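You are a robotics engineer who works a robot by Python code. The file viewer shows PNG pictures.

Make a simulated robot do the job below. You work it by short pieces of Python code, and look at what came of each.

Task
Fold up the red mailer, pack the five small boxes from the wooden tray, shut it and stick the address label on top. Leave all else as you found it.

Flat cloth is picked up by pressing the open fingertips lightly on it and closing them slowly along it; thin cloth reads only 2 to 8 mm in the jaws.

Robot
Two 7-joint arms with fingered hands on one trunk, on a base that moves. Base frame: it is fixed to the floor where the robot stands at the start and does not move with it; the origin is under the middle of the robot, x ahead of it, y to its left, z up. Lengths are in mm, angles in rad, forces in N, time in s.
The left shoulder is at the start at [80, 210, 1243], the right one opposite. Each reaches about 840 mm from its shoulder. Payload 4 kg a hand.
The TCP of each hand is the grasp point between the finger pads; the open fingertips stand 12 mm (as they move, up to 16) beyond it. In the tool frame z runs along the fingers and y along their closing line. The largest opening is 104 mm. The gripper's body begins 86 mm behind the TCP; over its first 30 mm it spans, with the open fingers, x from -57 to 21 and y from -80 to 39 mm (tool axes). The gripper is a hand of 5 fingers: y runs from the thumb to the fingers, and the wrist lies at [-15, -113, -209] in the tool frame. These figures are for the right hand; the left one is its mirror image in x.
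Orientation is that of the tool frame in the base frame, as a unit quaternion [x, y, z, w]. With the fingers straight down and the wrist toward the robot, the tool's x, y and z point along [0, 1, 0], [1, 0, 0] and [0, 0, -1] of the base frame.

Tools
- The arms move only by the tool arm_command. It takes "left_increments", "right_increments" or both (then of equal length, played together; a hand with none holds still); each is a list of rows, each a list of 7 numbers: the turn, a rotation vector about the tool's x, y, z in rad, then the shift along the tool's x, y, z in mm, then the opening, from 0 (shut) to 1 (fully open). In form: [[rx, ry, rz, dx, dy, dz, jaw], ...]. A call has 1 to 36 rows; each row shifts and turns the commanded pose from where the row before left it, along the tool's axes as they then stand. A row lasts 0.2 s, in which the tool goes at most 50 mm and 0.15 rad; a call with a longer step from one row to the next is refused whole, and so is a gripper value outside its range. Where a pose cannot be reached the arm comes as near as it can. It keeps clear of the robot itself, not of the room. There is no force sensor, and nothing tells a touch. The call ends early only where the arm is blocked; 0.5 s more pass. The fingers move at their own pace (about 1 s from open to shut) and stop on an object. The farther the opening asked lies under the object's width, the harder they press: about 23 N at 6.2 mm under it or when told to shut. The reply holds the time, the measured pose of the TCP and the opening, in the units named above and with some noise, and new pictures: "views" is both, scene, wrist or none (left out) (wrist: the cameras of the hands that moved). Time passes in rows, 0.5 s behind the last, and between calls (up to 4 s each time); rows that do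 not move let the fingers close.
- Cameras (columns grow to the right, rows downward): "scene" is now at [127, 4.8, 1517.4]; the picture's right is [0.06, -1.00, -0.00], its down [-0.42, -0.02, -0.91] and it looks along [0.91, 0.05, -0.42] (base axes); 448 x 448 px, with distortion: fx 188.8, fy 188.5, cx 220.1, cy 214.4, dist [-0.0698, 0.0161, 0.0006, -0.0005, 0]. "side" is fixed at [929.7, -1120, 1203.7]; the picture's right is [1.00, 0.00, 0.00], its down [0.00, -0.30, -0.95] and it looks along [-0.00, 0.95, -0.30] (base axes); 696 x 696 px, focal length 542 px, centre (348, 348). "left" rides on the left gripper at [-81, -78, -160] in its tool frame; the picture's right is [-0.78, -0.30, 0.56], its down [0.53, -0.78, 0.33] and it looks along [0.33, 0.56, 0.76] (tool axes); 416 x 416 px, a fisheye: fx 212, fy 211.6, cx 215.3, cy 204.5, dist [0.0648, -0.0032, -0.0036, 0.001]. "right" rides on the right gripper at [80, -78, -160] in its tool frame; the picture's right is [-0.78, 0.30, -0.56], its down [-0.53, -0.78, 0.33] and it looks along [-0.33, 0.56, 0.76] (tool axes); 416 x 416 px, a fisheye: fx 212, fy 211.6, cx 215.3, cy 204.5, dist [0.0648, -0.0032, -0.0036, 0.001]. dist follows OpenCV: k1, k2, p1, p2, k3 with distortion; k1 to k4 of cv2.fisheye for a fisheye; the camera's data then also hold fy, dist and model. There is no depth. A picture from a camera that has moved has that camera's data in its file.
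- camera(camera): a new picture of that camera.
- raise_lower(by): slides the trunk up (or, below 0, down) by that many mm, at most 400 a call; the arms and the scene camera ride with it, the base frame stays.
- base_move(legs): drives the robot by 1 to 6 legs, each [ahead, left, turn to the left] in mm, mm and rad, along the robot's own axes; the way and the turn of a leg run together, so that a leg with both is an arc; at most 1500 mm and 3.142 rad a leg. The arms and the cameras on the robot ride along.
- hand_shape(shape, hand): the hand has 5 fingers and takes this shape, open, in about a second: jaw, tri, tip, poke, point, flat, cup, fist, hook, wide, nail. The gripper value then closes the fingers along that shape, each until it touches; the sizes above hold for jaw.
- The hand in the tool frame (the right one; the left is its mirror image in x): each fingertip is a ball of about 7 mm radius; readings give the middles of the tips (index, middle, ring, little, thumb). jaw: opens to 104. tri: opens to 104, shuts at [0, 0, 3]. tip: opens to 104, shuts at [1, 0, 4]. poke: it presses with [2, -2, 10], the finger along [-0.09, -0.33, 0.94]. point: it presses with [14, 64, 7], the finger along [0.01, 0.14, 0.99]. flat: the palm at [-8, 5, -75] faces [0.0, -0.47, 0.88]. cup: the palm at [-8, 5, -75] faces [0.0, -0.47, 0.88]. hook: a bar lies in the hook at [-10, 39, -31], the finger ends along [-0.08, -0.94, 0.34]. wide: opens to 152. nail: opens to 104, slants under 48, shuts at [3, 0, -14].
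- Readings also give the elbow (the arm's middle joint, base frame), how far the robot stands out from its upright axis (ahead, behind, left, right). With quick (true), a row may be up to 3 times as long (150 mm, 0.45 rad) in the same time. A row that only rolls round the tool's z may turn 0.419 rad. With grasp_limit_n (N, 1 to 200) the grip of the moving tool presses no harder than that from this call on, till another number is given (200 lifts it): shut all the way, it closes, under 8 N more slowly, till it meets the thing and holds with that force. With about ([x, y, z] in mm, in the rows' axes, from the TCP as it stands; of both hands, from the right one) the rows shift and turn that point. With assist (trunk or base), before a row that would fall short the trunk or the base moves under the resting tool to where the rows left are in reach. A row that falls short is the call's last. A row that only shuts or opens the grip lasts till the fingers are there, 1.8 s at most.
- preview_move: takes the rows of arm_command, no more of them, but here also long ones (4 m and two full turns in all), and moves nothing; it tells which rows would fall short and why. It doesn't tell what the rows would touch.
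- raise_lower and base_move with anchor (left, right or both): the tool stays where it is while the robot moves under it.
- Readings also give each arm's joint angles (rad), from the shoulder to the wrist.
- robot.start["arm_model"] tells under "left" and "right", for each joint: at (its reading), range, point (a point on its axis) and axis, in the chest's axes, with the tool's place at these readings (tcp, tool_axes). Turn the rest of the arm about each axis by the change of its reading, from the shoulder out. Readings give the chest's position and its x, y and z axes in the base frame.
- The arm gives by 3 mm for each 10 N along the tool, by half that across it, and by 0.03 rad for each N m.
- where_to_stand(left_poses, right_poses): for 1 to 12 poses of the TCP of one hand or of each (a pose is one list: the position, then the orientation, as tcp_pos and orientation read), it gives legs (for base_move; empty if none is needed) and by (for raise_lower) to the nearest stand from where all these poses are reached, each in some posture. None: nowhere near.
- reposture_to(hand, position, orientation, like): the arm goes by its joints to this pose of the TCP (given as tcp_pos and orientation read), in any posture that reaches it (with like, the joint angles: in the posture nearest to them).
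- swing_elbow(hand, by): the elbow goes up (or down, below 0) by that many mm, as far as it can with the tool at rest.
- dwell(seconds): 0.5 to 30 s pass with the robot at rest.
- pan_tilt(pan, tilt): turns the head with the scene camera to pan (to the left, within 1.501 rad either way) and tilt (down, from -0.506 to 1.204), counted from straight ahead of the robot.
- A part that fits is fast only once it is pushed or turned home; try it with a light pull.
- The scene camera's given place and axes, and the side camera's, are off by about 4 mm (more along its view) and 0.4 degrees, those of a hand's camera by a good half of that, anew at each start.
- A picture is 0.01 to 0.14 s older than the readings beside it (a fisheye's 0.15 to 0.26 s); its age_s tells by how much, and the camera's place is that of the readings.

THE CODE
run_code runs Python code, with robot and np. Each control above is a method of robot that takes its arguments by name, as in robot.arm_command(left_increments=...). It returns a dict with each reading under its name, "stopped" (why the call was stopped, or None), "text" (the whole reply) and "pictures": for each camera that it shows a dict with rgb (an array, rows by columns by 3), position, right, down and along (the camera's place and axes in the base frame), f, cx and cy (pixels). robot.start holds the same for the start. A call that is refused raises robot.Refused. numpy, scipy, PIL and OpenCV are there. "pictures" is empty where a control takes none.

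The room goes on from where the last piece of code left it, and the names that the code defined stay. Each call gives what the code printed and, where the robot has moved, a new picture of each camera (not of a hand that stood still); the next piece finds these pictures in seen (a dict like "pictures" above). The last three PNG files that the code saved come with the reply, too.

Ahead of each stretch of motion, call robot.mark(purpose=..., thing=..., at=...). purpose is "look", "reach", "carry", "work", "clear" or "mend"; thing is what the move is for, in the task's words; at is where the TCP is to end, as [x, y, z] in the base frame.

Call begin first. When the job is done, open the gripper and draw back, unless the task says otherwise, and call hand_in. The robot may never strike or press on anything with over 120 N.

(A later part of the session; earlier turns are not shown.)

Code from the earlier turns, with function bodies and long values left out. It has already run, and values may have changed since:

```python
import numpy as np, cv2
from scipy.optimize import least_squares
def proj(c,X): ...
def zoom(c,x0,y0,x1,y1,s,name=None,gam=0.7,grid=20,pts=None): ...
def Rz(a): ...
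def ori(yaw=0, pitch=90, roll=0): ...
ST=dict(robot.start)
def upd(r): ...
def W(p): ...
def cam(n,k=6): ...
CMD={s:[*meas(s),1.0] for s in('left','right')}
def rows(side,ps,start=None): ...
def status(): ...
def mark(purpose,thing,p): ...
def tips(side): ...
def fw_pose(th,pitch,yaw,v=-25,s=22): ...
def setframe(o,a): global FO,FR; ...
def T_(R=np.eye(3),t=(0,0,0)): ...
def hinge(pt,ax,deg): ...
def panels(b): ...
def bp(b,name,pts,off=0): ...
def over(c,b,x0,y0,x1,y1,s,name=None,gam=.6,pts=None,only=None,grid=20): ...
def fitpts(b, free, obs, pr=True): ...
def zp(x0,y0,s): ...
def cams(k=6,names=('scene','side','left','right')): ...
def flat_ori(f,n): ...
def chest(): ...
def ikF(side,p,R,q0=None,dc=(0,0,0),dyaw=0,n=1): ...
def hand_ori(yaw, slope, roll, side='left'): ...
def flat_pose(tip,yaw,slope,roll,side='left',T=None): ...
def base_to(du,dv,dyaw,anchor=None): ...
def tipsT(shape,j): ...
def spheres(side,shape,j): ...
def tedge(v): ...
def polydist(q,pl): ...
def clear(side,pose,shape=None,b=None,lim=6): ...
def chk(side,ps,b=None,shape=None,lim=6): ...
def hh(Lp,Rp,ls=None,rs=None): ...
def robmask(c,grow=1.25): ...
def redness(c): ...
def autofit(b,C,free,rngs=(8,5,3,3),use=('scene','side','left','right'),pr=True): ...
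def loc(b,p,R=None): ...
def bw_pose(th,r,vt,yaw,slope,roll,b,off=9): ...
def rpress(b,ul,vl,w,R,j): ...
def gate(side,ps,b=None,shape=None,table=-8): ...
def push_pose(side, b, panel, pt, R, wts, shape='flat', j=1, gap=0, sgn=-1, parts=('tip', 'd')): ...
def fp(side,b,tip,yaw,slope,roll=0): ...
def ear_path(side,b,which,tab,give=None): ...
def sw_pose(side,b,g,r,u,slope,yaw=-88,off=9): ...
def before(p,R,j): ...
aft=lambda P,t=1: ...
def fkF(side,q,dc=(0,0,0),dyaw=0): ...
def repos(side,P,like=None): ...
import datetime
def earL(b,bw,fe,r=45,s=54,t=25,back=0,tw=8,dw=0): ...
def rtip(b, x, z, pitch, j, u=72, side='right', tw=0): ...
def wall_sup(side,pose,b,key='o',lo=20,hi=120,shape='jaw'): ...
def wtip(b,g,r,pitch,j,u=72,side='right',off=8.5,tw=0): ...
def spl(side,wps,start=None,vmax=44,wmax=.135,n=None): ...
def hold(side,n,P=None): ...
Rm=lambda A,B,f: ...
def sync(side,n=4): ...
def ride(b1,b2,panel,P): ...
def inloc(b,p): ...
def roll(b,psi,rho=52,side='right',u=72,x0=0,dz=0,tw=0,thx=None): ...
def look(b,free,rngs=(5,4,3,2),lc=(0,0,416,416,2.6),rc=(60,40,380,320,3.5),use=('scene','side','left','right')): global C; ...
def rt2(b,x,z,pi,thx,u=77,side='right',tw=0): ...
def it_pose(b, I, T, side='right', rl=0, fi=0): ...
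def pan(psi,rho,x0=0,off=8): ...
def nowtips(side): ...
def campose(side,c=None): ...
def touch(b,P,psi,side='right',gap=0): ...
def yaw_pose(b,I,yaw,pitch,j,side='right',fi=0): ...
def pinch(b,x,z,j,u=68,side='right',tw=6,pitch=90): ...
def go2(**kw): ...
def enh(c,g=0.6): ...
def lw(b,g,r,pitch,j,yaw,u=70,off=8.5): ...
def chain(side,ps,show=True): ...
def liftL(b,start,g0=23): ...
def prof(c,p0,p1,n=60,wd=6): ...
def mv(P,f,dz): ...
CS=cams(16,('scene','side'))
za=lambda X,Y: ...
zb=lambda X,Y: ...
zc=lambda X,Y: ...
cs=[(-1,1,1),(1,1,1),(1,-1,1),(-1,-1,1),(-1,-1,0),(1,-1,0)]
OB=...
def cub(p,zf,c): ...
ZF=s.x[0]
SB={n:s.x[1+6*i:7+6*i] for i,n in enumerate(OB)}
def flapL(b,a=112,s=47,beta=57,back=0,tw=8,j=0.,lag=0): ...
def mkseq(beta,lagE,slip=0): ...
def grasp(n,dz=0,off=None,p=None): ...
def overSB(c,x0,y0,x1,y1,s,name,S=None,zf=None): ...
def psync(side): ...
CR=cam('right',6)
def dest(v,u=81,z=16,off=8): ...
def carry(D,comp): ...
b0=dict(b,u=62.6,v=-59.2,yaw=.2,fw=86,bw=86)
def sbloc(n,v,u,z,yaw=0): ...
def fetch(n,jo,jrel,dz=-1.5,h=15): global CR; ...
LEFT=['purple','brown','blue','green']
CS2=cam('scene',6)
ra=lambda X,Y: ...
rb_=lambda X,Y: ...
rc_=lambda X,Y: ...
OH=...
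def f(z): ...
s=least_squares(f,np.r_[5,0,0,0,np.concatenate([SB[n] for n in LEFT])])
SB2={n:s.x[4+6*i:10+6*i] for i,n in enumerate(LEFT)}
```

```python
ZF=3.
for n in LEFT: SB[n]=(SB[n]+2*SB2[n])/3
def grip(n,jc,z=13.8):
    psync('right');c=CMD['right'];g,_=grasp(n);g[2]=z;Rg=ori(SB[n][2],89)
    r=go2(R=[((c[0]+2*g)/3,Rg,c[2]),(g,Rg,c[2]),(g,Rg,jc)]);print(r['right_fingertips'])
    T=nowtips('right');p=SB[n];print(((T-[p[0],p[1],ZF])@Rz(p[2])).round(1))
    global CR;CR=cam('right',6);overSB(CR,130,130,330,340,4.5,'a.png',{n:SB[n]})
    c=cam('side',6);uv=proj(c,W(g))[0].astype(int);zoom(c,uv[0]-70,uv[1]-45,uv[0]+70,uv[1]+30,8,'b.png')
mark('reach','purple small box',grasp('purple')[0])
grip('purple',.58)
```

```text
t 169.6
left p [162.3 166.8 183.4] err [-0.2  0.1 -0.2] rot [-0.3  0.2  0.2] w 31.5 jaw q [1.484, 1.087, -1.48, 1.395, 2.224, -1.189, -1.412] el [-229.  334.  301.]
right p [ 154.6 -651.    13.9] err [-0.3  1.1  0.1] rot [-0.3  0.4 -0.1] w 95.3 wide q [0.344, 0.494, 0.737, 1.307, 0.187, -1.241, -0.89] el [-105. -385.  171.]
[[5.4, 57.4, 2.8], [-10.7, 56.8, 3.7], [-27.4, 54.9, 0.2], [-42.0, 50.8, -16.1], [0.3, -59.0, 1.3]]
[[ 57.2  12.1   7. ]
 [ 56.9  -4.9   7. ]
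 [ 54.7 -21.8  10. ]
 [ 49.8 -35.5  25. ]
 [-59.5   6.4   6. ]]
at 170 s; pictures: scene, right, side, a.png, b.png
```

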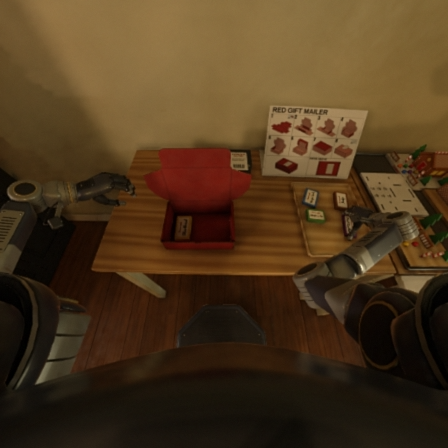

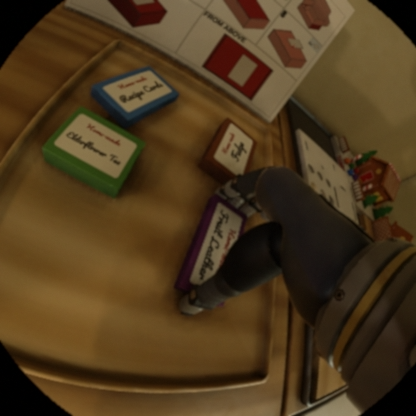

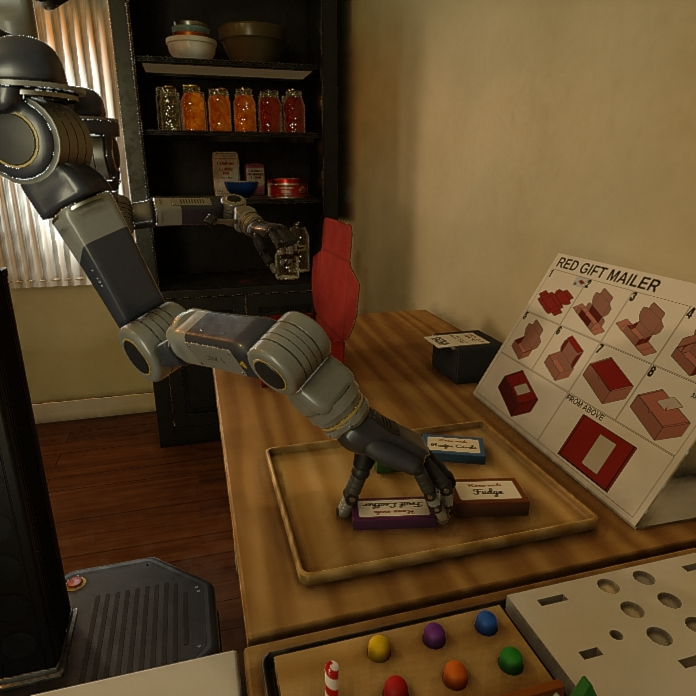

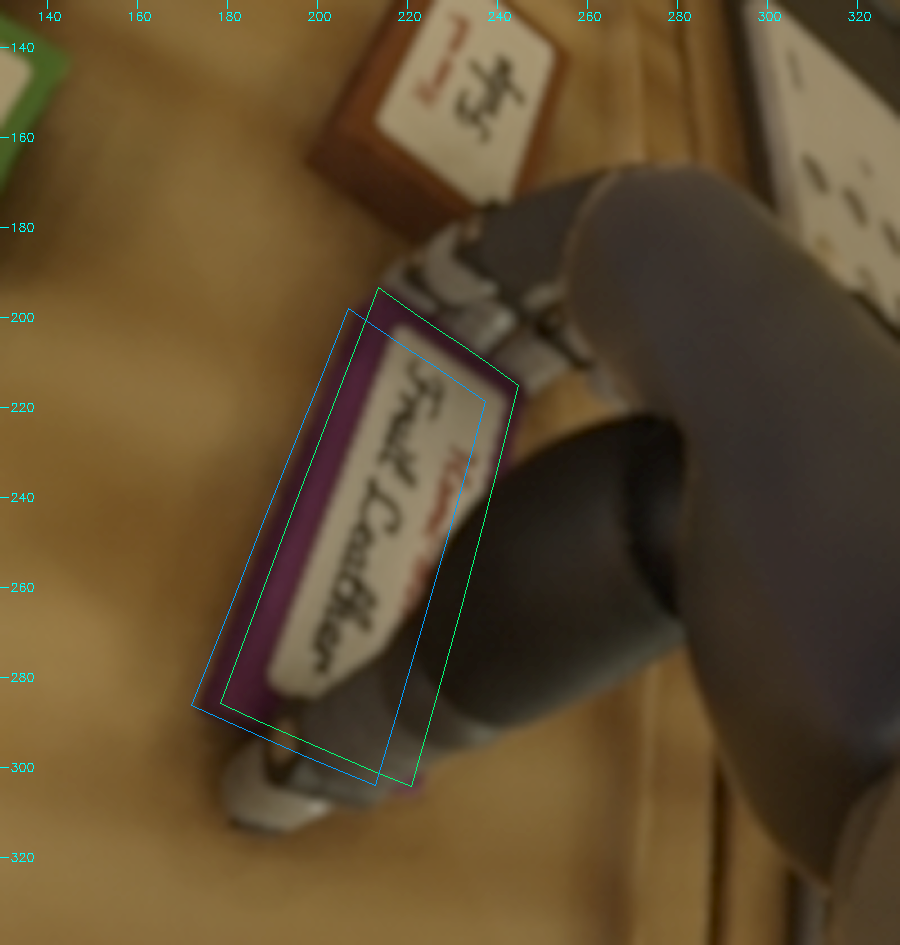

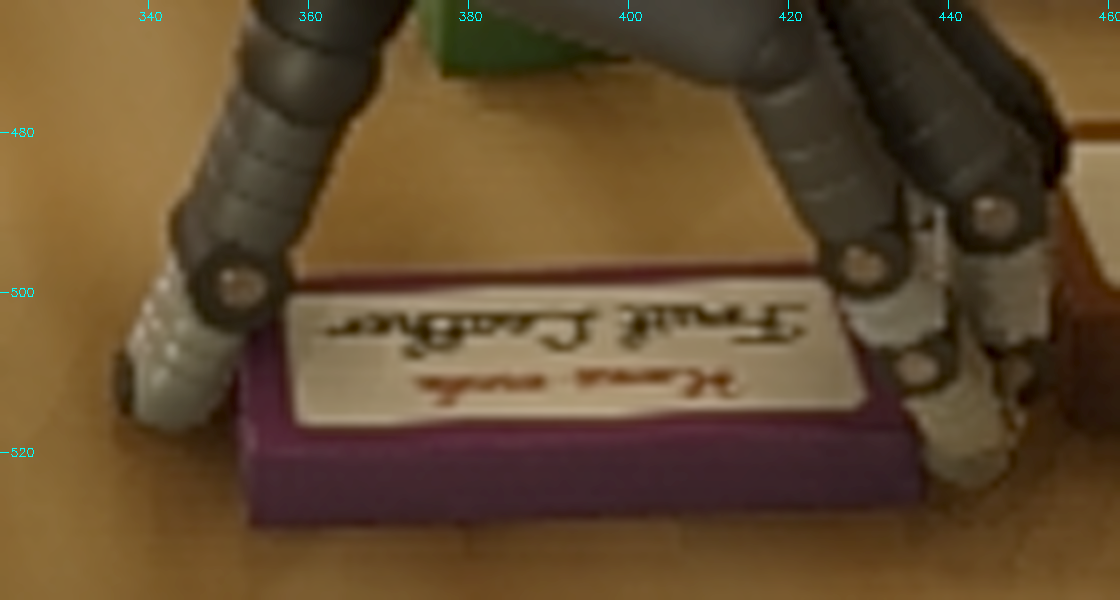

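```python
def boxmask(c,n):
    m=np.zeros(c['rgb'].shape[:2],np.uint8);uv=proj(c,W(cub(SB[n],ZF,[(-.8,.9,1),(.9,.9,1),(.9,-.2,1),(-.8,.3,1)])));cv2.fillPoly(m,[uv.astype(np.int32)],1);return m>0
def same(c0,c1,m):
    a=c0['rgb'].astype(float)[m];b_=c1['rgb'].astype(float)[m];a=a-a.mean(0);b_=b_-b_.mean(0)
    return float((a*b_).sum()/np.sqrt((a*a).sum()*(b_*b_).sum()))
def bring(n,D,h=9):
    psync('right');c=CMD['right'];j=c[2];p=c[0];m=boxmask(CR,n)
    mark('carry',n+' small box',D[0])
    go2(R=[(p+[0,0,8],c[1],j),(p+[0,0,26],c[1],j)],quiet=True)
    s=same(CR,cam('right',3),m);print('match',round(s,2),ST['right_fingertips']);assert s>.8
    d=D[0];Rd=D[1]
    w=[((p[0]*.6+50,p[1]*.6-140,92),Rm(c[1],Rd,.4),j),((128,-262,124),Rm(c[1],Rd,.85),j)]
    if d[1]>-110: w.append(((d[0]-6,d[1]-45,124),Rd,j))
    else: w.append(((d[0]-8,d[1]-35,122),Rd,j))
    w+=[((d[0]-1,d[1],100),Rd,j),((d[0]-1,d[1]-1,d[2]+h+22),Rd,j)]
    B=spl('right',w,vmax=47)+[(d+[-1,-1,h],Rd,j)]
    for q in B:
        o=clear('right',(q[0],q[1],min(SB[n][3]/104,1.04)),'jaw',b0,3)
        if o: print(q[0].round(),o)
    t=robot.preview_move(right_increments=rows('right',B))['text'];assert 'every row' in t,t
    r=go2(R=B);print(r['right_fingertips'],'match',round(same(CR,cam('right',3),m),2))
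    zoom(enh(cam('right',6),.7),90,90,350,380,3.6,'a.png');zoom(enh(cam('left',6),.7),250,110,390,270,6,'b.png')
D=dest(68,u=82,z=13.8+18.6)
bring('purple',D)
```

```text
match 0.89 [[5.4, 57.4, 2.8], [-10.7, 55.7, 3.3], [-27.4, 54.9, 0.2], [-42.7, 50.6, -15.8], [0.1, -56.0, 2.5]]
t 174.8
left p [162.7 167.  183.3] err [ 0.2  0.3 -0.3] rot [-0.3  0.2  0.2] w 31.5 jaw q [1.484, 1.087, -1.48, 1.398, 2.222, -1.185, -1.41] el [-229.  334.  301.]
right p [144.5  13.2  43.8] err [ 1.2 -2.9  2.4] rot [-0.1  0.7  0.2] w 96.3 wide q [-0.937, 0.552, 0.009, 1.211, -0.531, -1.346, 0.941] el [-149. -238.  176.]
[[5.6, 55.9, 3.6], [-11.2, 54.3, 3.9], [-27.8, 54.9, 1.3], [-42.7, 50.6, -15.8], [0.1, -56.0, 2.5]] match 0.85
at 175 s; pictures: scene, right, side, a.png, b.png
```

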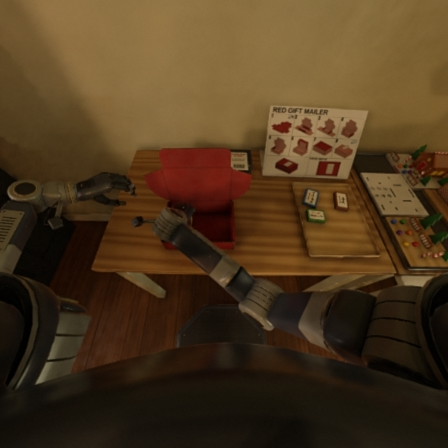

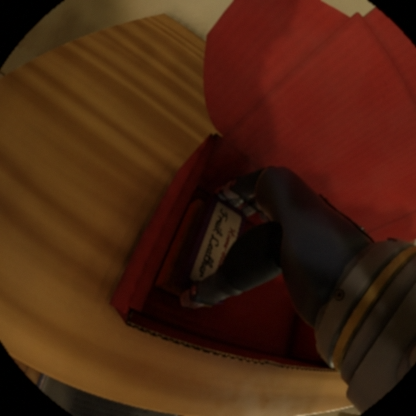

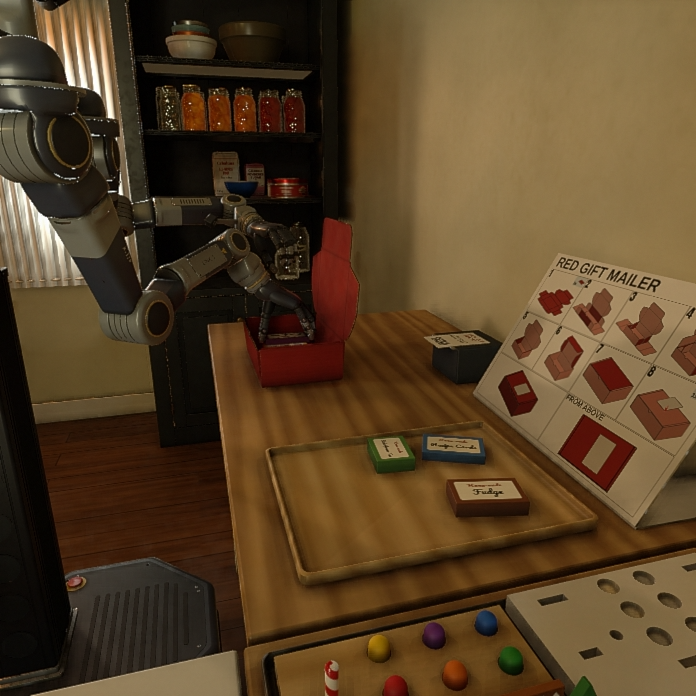

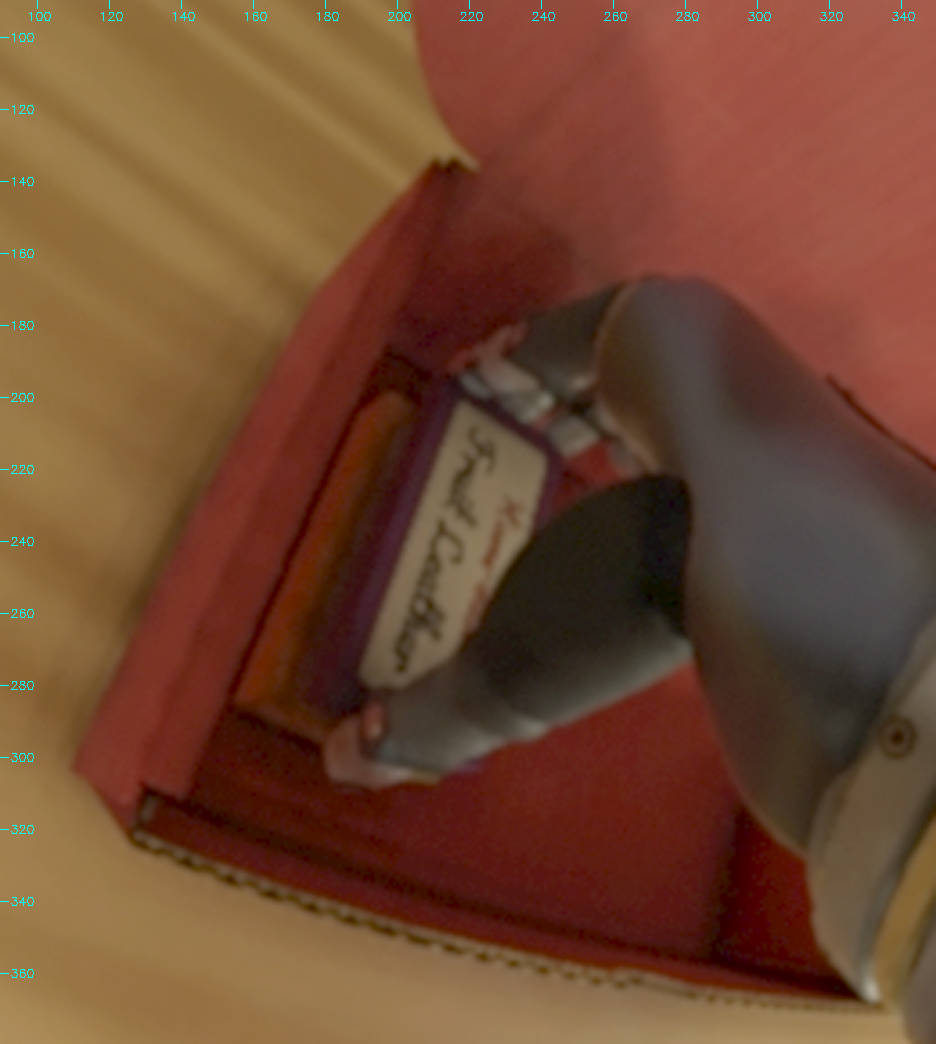

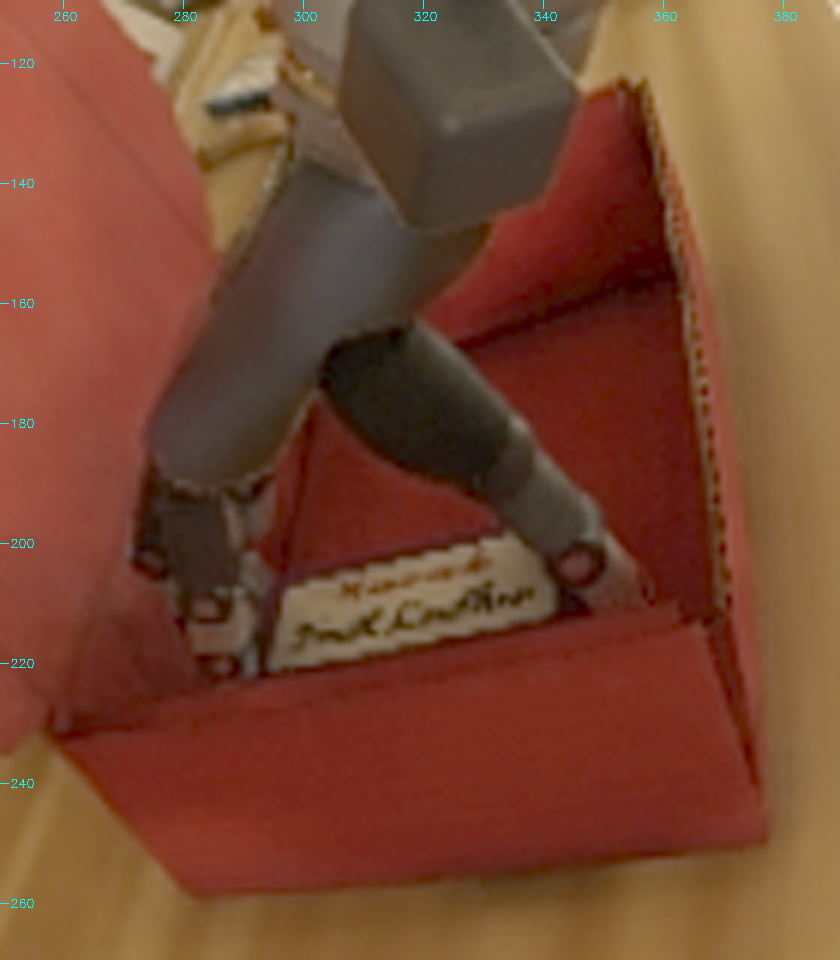

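```python
import inspect
print(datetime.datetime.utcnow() if hasattr(datetime,'datetime') else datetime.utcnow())
C=cams()
status();print(D[0],LEFT,SB)
zoom(enh(C['right'],.7),60,60,380,400,3,'a.png');zoom(enh(C['left'],.7),200,60,416,300,4.5,'b.png')
over(C['scene'],b0,90,130,440,400,3,'c.png')
```

```text
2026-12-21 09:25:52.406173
left p [162.7 167.  183.3] err [ 0.2  0.3 -0.3] rot [-0.3  0.2  0.2] w 31.5 jaw q [1.484, 1.087, -1.48, 1.398, 2.222, -1.185, -1.41] el [-229.  334.  301.]
right p [144.5  13.2  43.8] err [ 1.2 -2.9  2.4] rot [-0.1  0.7  0.2] w 96.3 wide q [-0.937, 0.552, 0.009, 1.211, -0.531, -1.346, 0.941] el [-149. -238.  176.]
[144.33421092  17.0857704   32.4       ] ['purple', 'brown', 'blue', 'green'] {'yellow': array([ 101.79562841, -567.05392587,  -11.80050127,   99.70078511,
         55.69271509,   18.63873459]), 'green': array([ 199.31447702, -528.11963181,   -6.77277062,   53.96196116,
         68.55781849,   19.252502  ]), 'purple': array([ 153.37838031, -658.90514105,  -12.71089391,   99.04082958,
         43.93726228,   12.84545917]), 'blue': array([ 295.8343015 , -534.77228655,  -25.02360692,   89.81343899,
         56.69476431,   13.11733252]), 'brown': array([ 276.18645269, -664.61511373,  -13.79130815,   89.1738639 ,
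         53.56331255,   18.86757767])}
at 175 s; pictures: a.png, b.png, c.png
```

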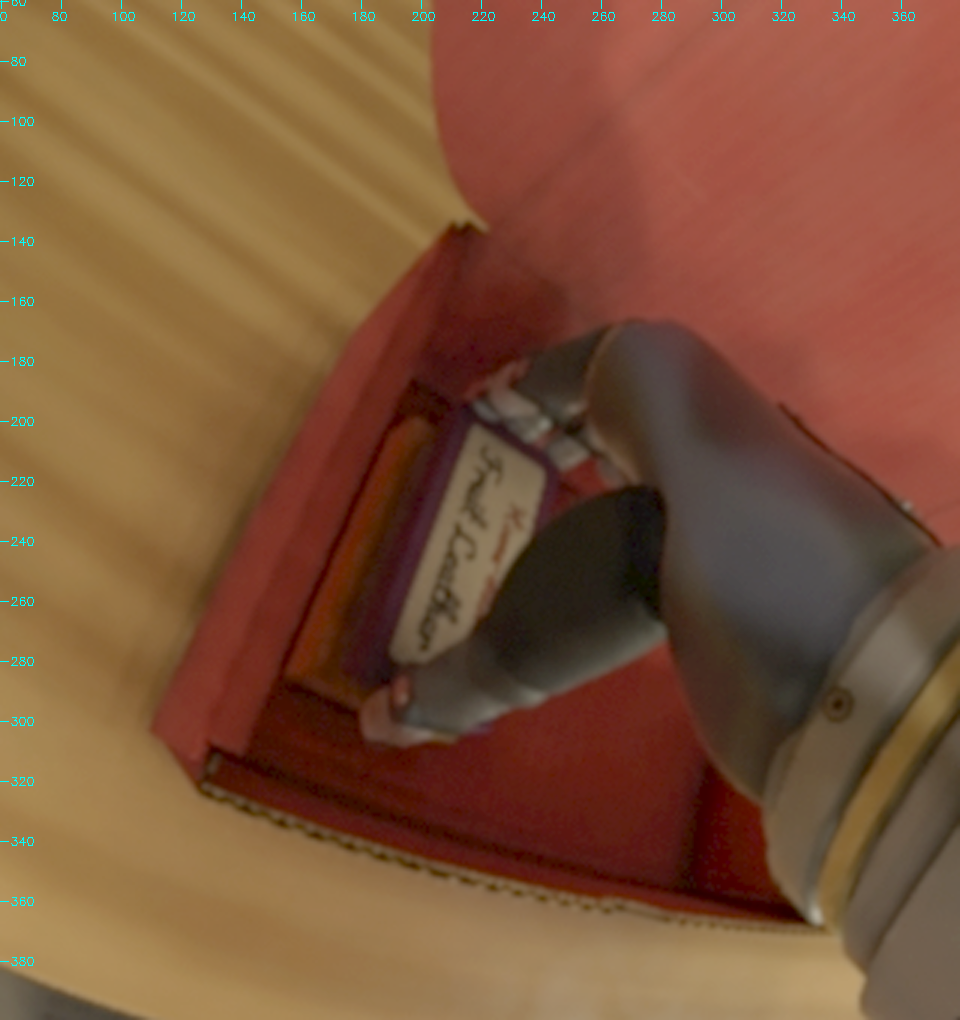

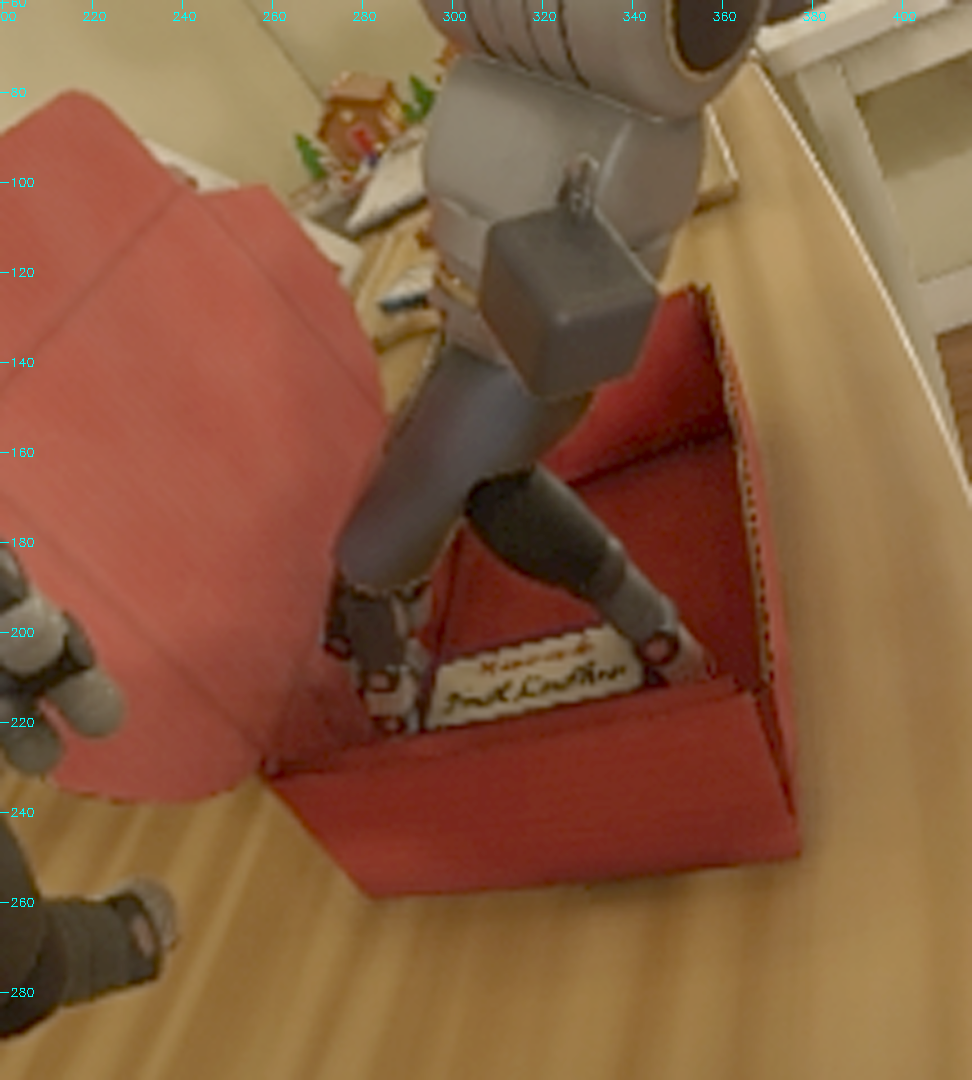

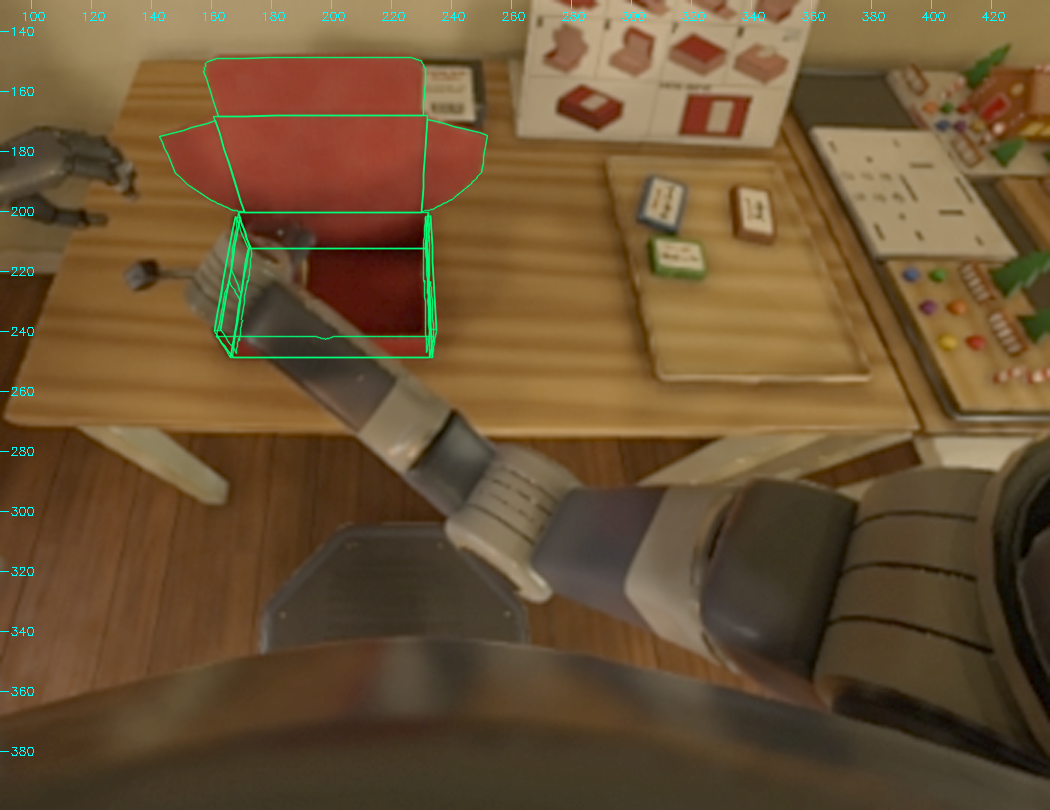

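```python
def fetch(n,jo,jrel,tgt,h=15):
    psync('right');c=CMD['right'];g,Rg=grasp(n);Rg=ori(SB[n][2],89);p=np.array(tgt,float)
    mark('carry','small box into the mailer',p)
    A=[(p*.7+c[0]*.3,c[1],c[2]),(p,c[1],c[2]),(p,c[1],jrel)]
    w=[((p[0]-2,p[1],100),c[1],jrel),((134,min(p[1]-50,-60),124),c[1],jrel),((130,-262,122),Rm(c[1],Rg,.2),jo)]
    w+=[((g[0]*.75+32,g[1]*.75-62,92),Rm(c[1],Rg,.8),jo),(g+[0,0,h+30],Rg,jo),(g+[0,0,h],Rg,jo)]
    B=spl('right',w,start=A[-1],vmax=47)
    for q in B:
        o=clear('right',(q[0],q[1],min(q[2]*152/104,1.08)),'jaw',b0,3)
        if o: print(q[0].round(),o)
    t=robot.preview_move(right_increments=rows('right',A+B))['text'];assert 'every row' in t,t
    go2(R=A)
    mark('reach',n+' small box',g)
    r=go2(R=B)
    T=tips('right');p=SB[n];print(((T-[p[0],p[1],ZF])@Rz(p[2])).round(1))
    global CR;CR=cam('right',8);overSB(CR,100,90,380,370,4,'a.png',{k:SB[k] for k in LEFT})
LEFT=['brown','blue','green']
print(grasp('brown'))
fetch('brown',(89.2+12)/152,0.715,D[0]+[0,-1,0])
c=cam('scene');over(c,b0,130,140,270,270,7,'b.png',gam=.5)
```

```text
(array([ 277.85515562, -657.81692055,   16.5       ]), array([[ 0.23838613,  0.97117045,  0.        ],
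       [ 0.97117045, -0.23838613,  0.        ],
       [ 0.        ,  0.        , -1.        ]]))
t 176.7
left p [162.7 167.  183.3] err [ 0.2  0.3 -0.3] rot [-0.3  0.2  0.2] w 31.5 jaw q [1.484, 1.087, -1.48, 1.398, 2.222, -1.185, -1.41] el [-229.  334.  301.]
right p [145.5  17.1  32.3] err [ 1.2  1.  -0.1] rot [-0.2  0.6  0.2] w 105.9 wide q [-0.939, 0.552, 0.007, 1.175, -0.536, -1.316, 0.963] el [-149. -238.  176.]
t 181.4
left p [162.6 166.3 183.5] err [ 0.1 -0.4 -0.1] rot [-0.3  0.2  0.2] w 31.5 jaw q [1.485, 1.087, -1.48, 1.396, 2.224, -1.189, -1.414] el [-229.  334.  301.]
right p [ 275.1 -658.4   27.1] err [-2.8 -0.6 -4.4] rot [-0.2  0.4  0.1] w 96.3 wide q [0.386, 0.794, 0.614, 0.869, 0.003, -1.03, -0.717] el [ -40. -417.  218.]
[[ 54.3  12.6  22.5]
 [ 55.   -5.4  20.9]
 [ 55.7 -21.8  24. ]
 [ 52.9 -37.4  43.8]
 [-60.1   5.9  21. ]]
at 181 s; pictures: scene, right, side, a.png, b.png
```

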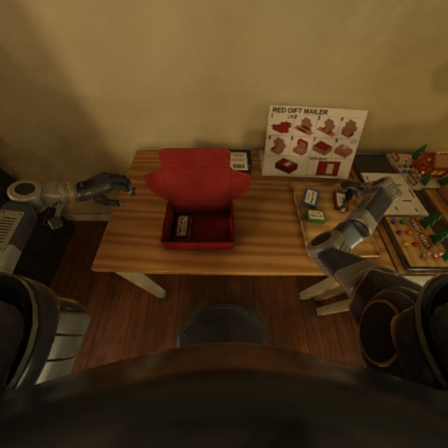

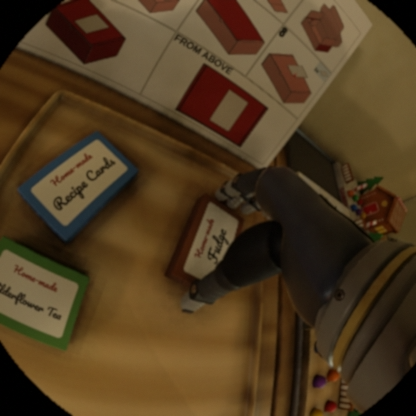

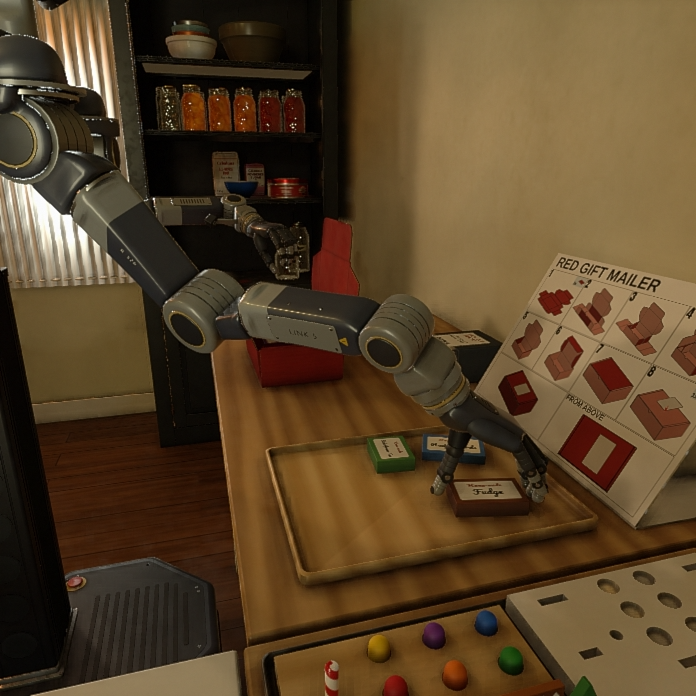

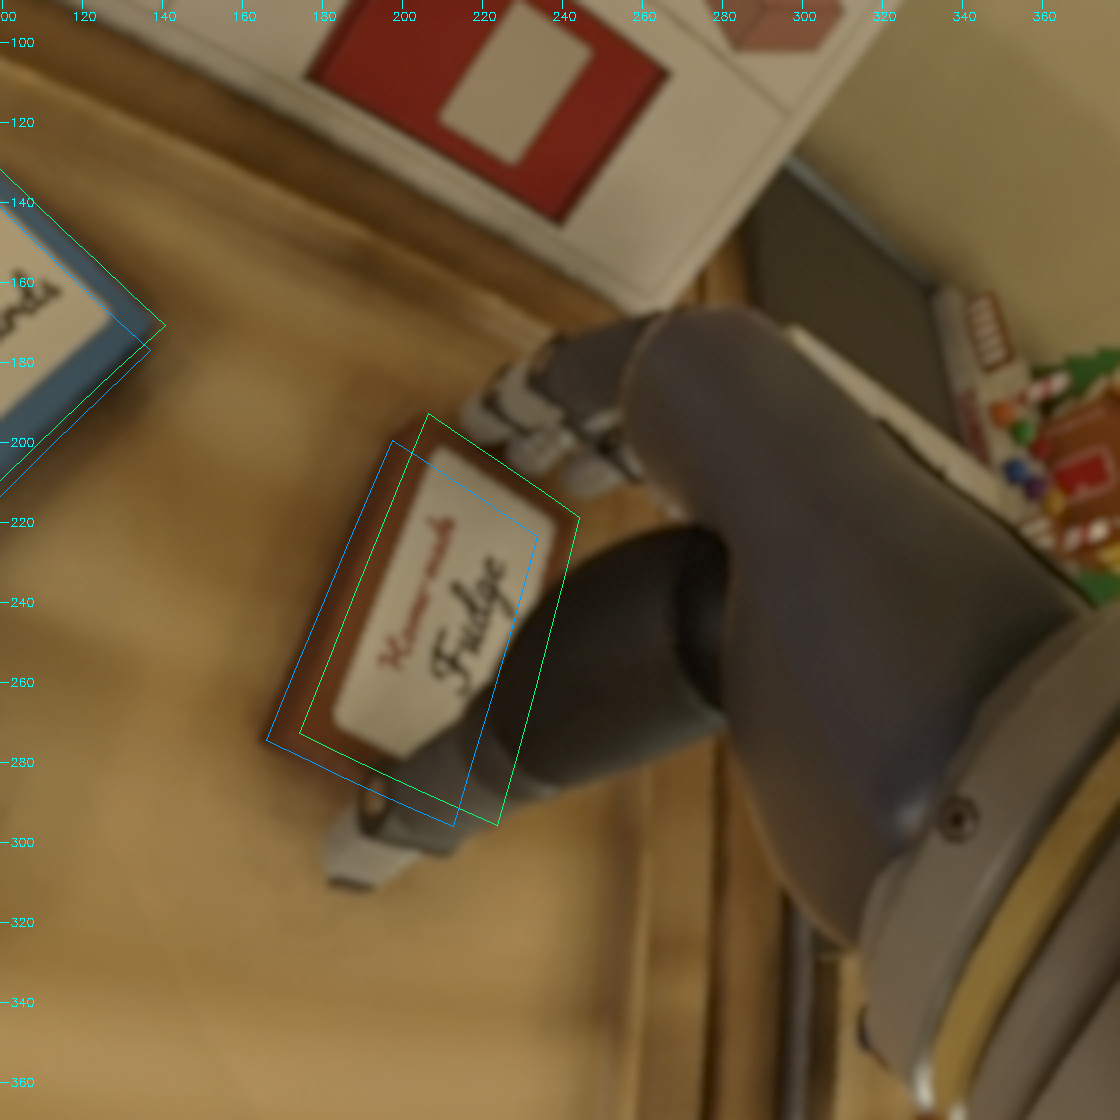

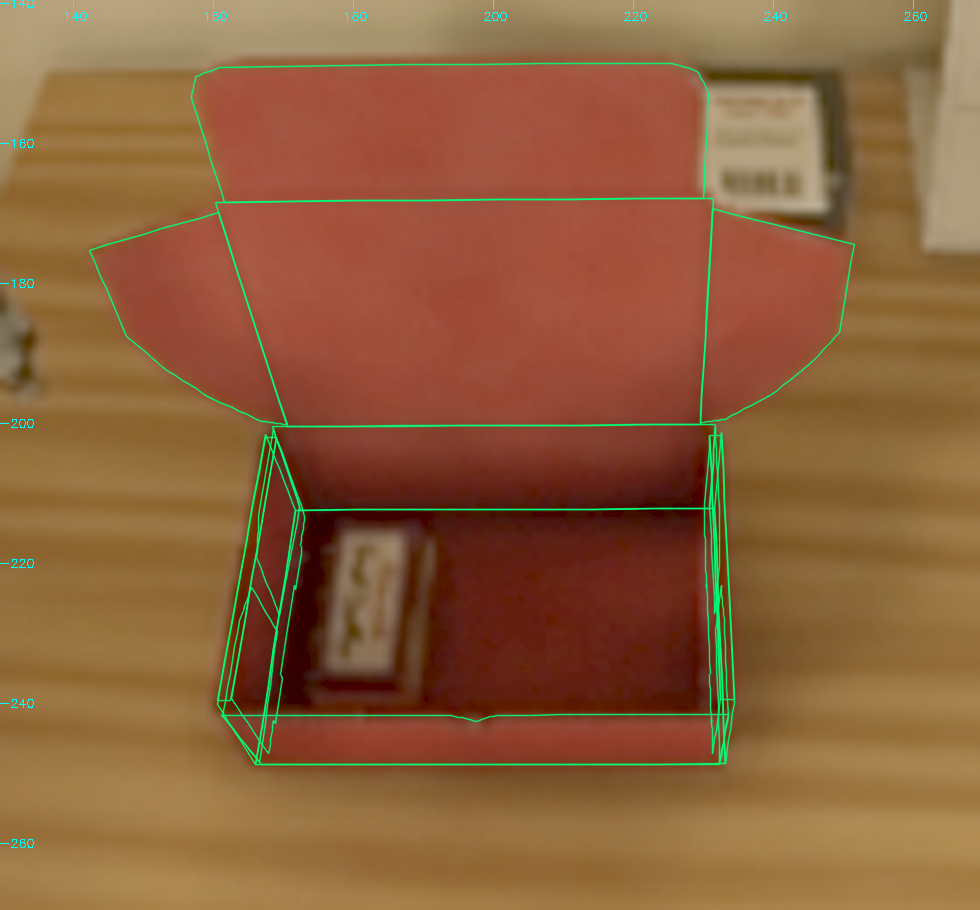

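```python
grip('brown',(89.2-12)/152)
```

```text
t 182.8
left p [162.4 166.6 183.5] err [-0.1 -0.2 -0.1] rot [-0.3  0.2  0.2] w 31.5 jaw q [1.484, 1.087, -1.48, 1.395, 2.224, -1.189, -1.414] el [-229.  334.  301.]
right p [ 279.3 -657.8   16. ] err [1.5 0.  2.2] rot [-0.4  0.4  0.1] w 90.5 wide q [0.393, 0.799, 0.611, 0.813, 0.007, -0.981, -0.724] el [ -41. -420.  218.]
[[5.7, 49.9, 3.9], [-10.8, 50.4, 4.3], [-28.2, 50.2, 1.1], [-43.0, 48.3, -14.7], [-0.3, -57.4, 2.1]]
[[ 51.8  14.4   8. ]
 [ 51.9  -2.6   8. ]
 [ 51.  -19.6  11. ]
 [ 49.2 -34.5  26. ]
 [-55.7   9.    8. ]]
at 183 s; pictures: scene, right, side, a.png, b.png
```

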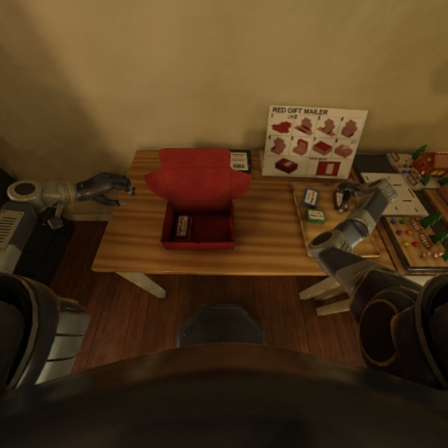

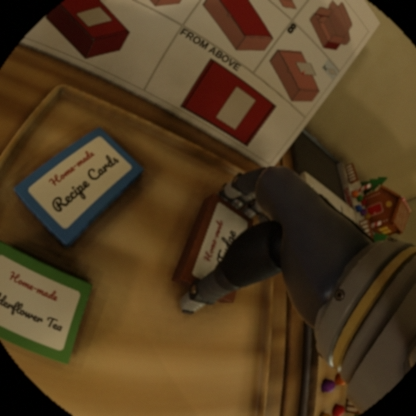

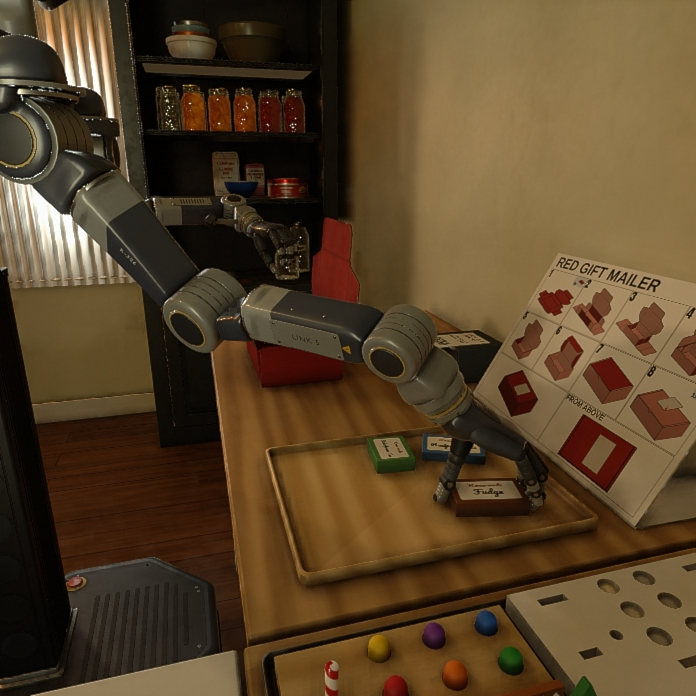

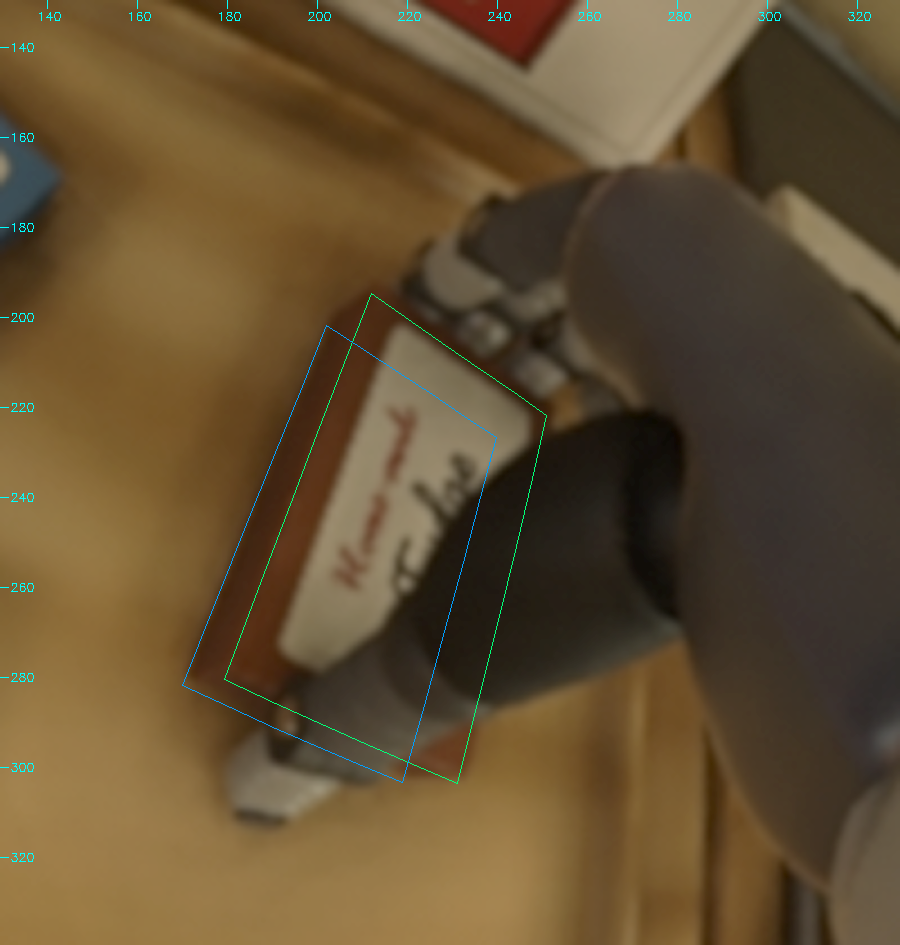

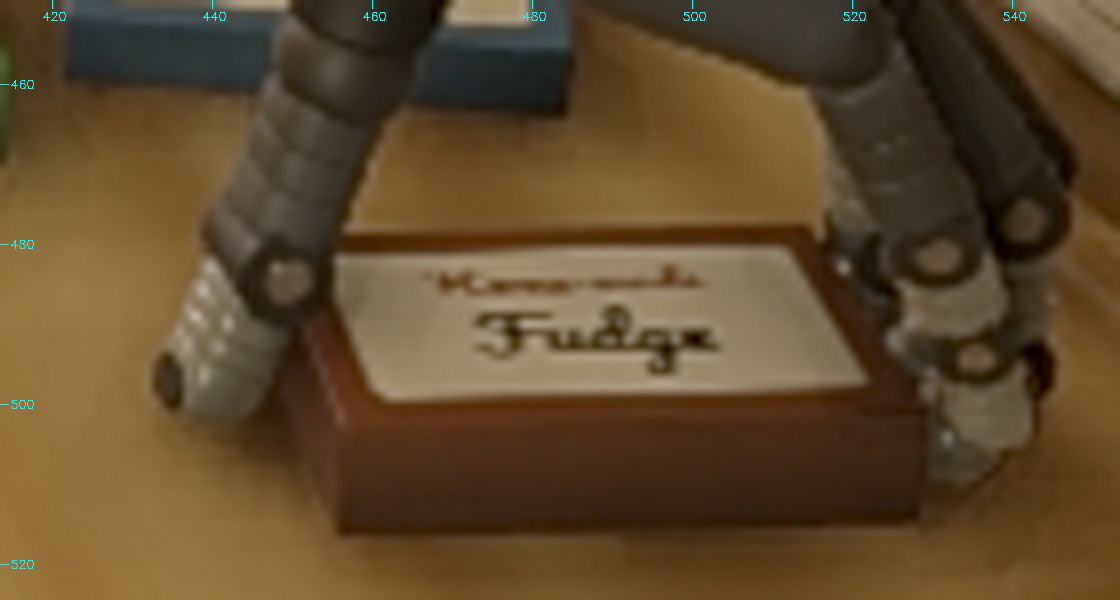

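```python
D=dest(5,u=82,z=14.5,off=7);bring('brown',D)
```

```text
match 0.97 [[5.1, 49.8, 3.1], [-11.1, 49.2, 3.9], [-27.3, 49.4, 0.8], [-42.5, 46.4, -14.4], [1.4, -51.5, 3.8]]
t 188.1
left p [162.7 167.  183.2] err [ 0.2  0.3 -0.4] rot [-0.3  0.2  0.3] w 31.5 jaw q [1.484, 1.087, -1.482, 1.396, 2.222, -1.185, -1.412] el [-229.  334.  301.]
right p [144.7 -45.9  25. ] err [1.2 2.1 1.5] rot [-0.2  0.6  0.2] w 89.2 wide q [-0.878, 0.386, 0.054, 1.379, -0.503, -1.295, 0.848] el [-175. -279.  157.]
[[5.8, 48.1, 3.7], [-11.1, 49.2, 3.9], [-27.3, 49.4, 0.8], [-42.5, 46.4, -14.4], [-0.6, -51.4, 3.2]] match 0.95
at 188 s; pictures: scene, right, side, a.png, b.png
```

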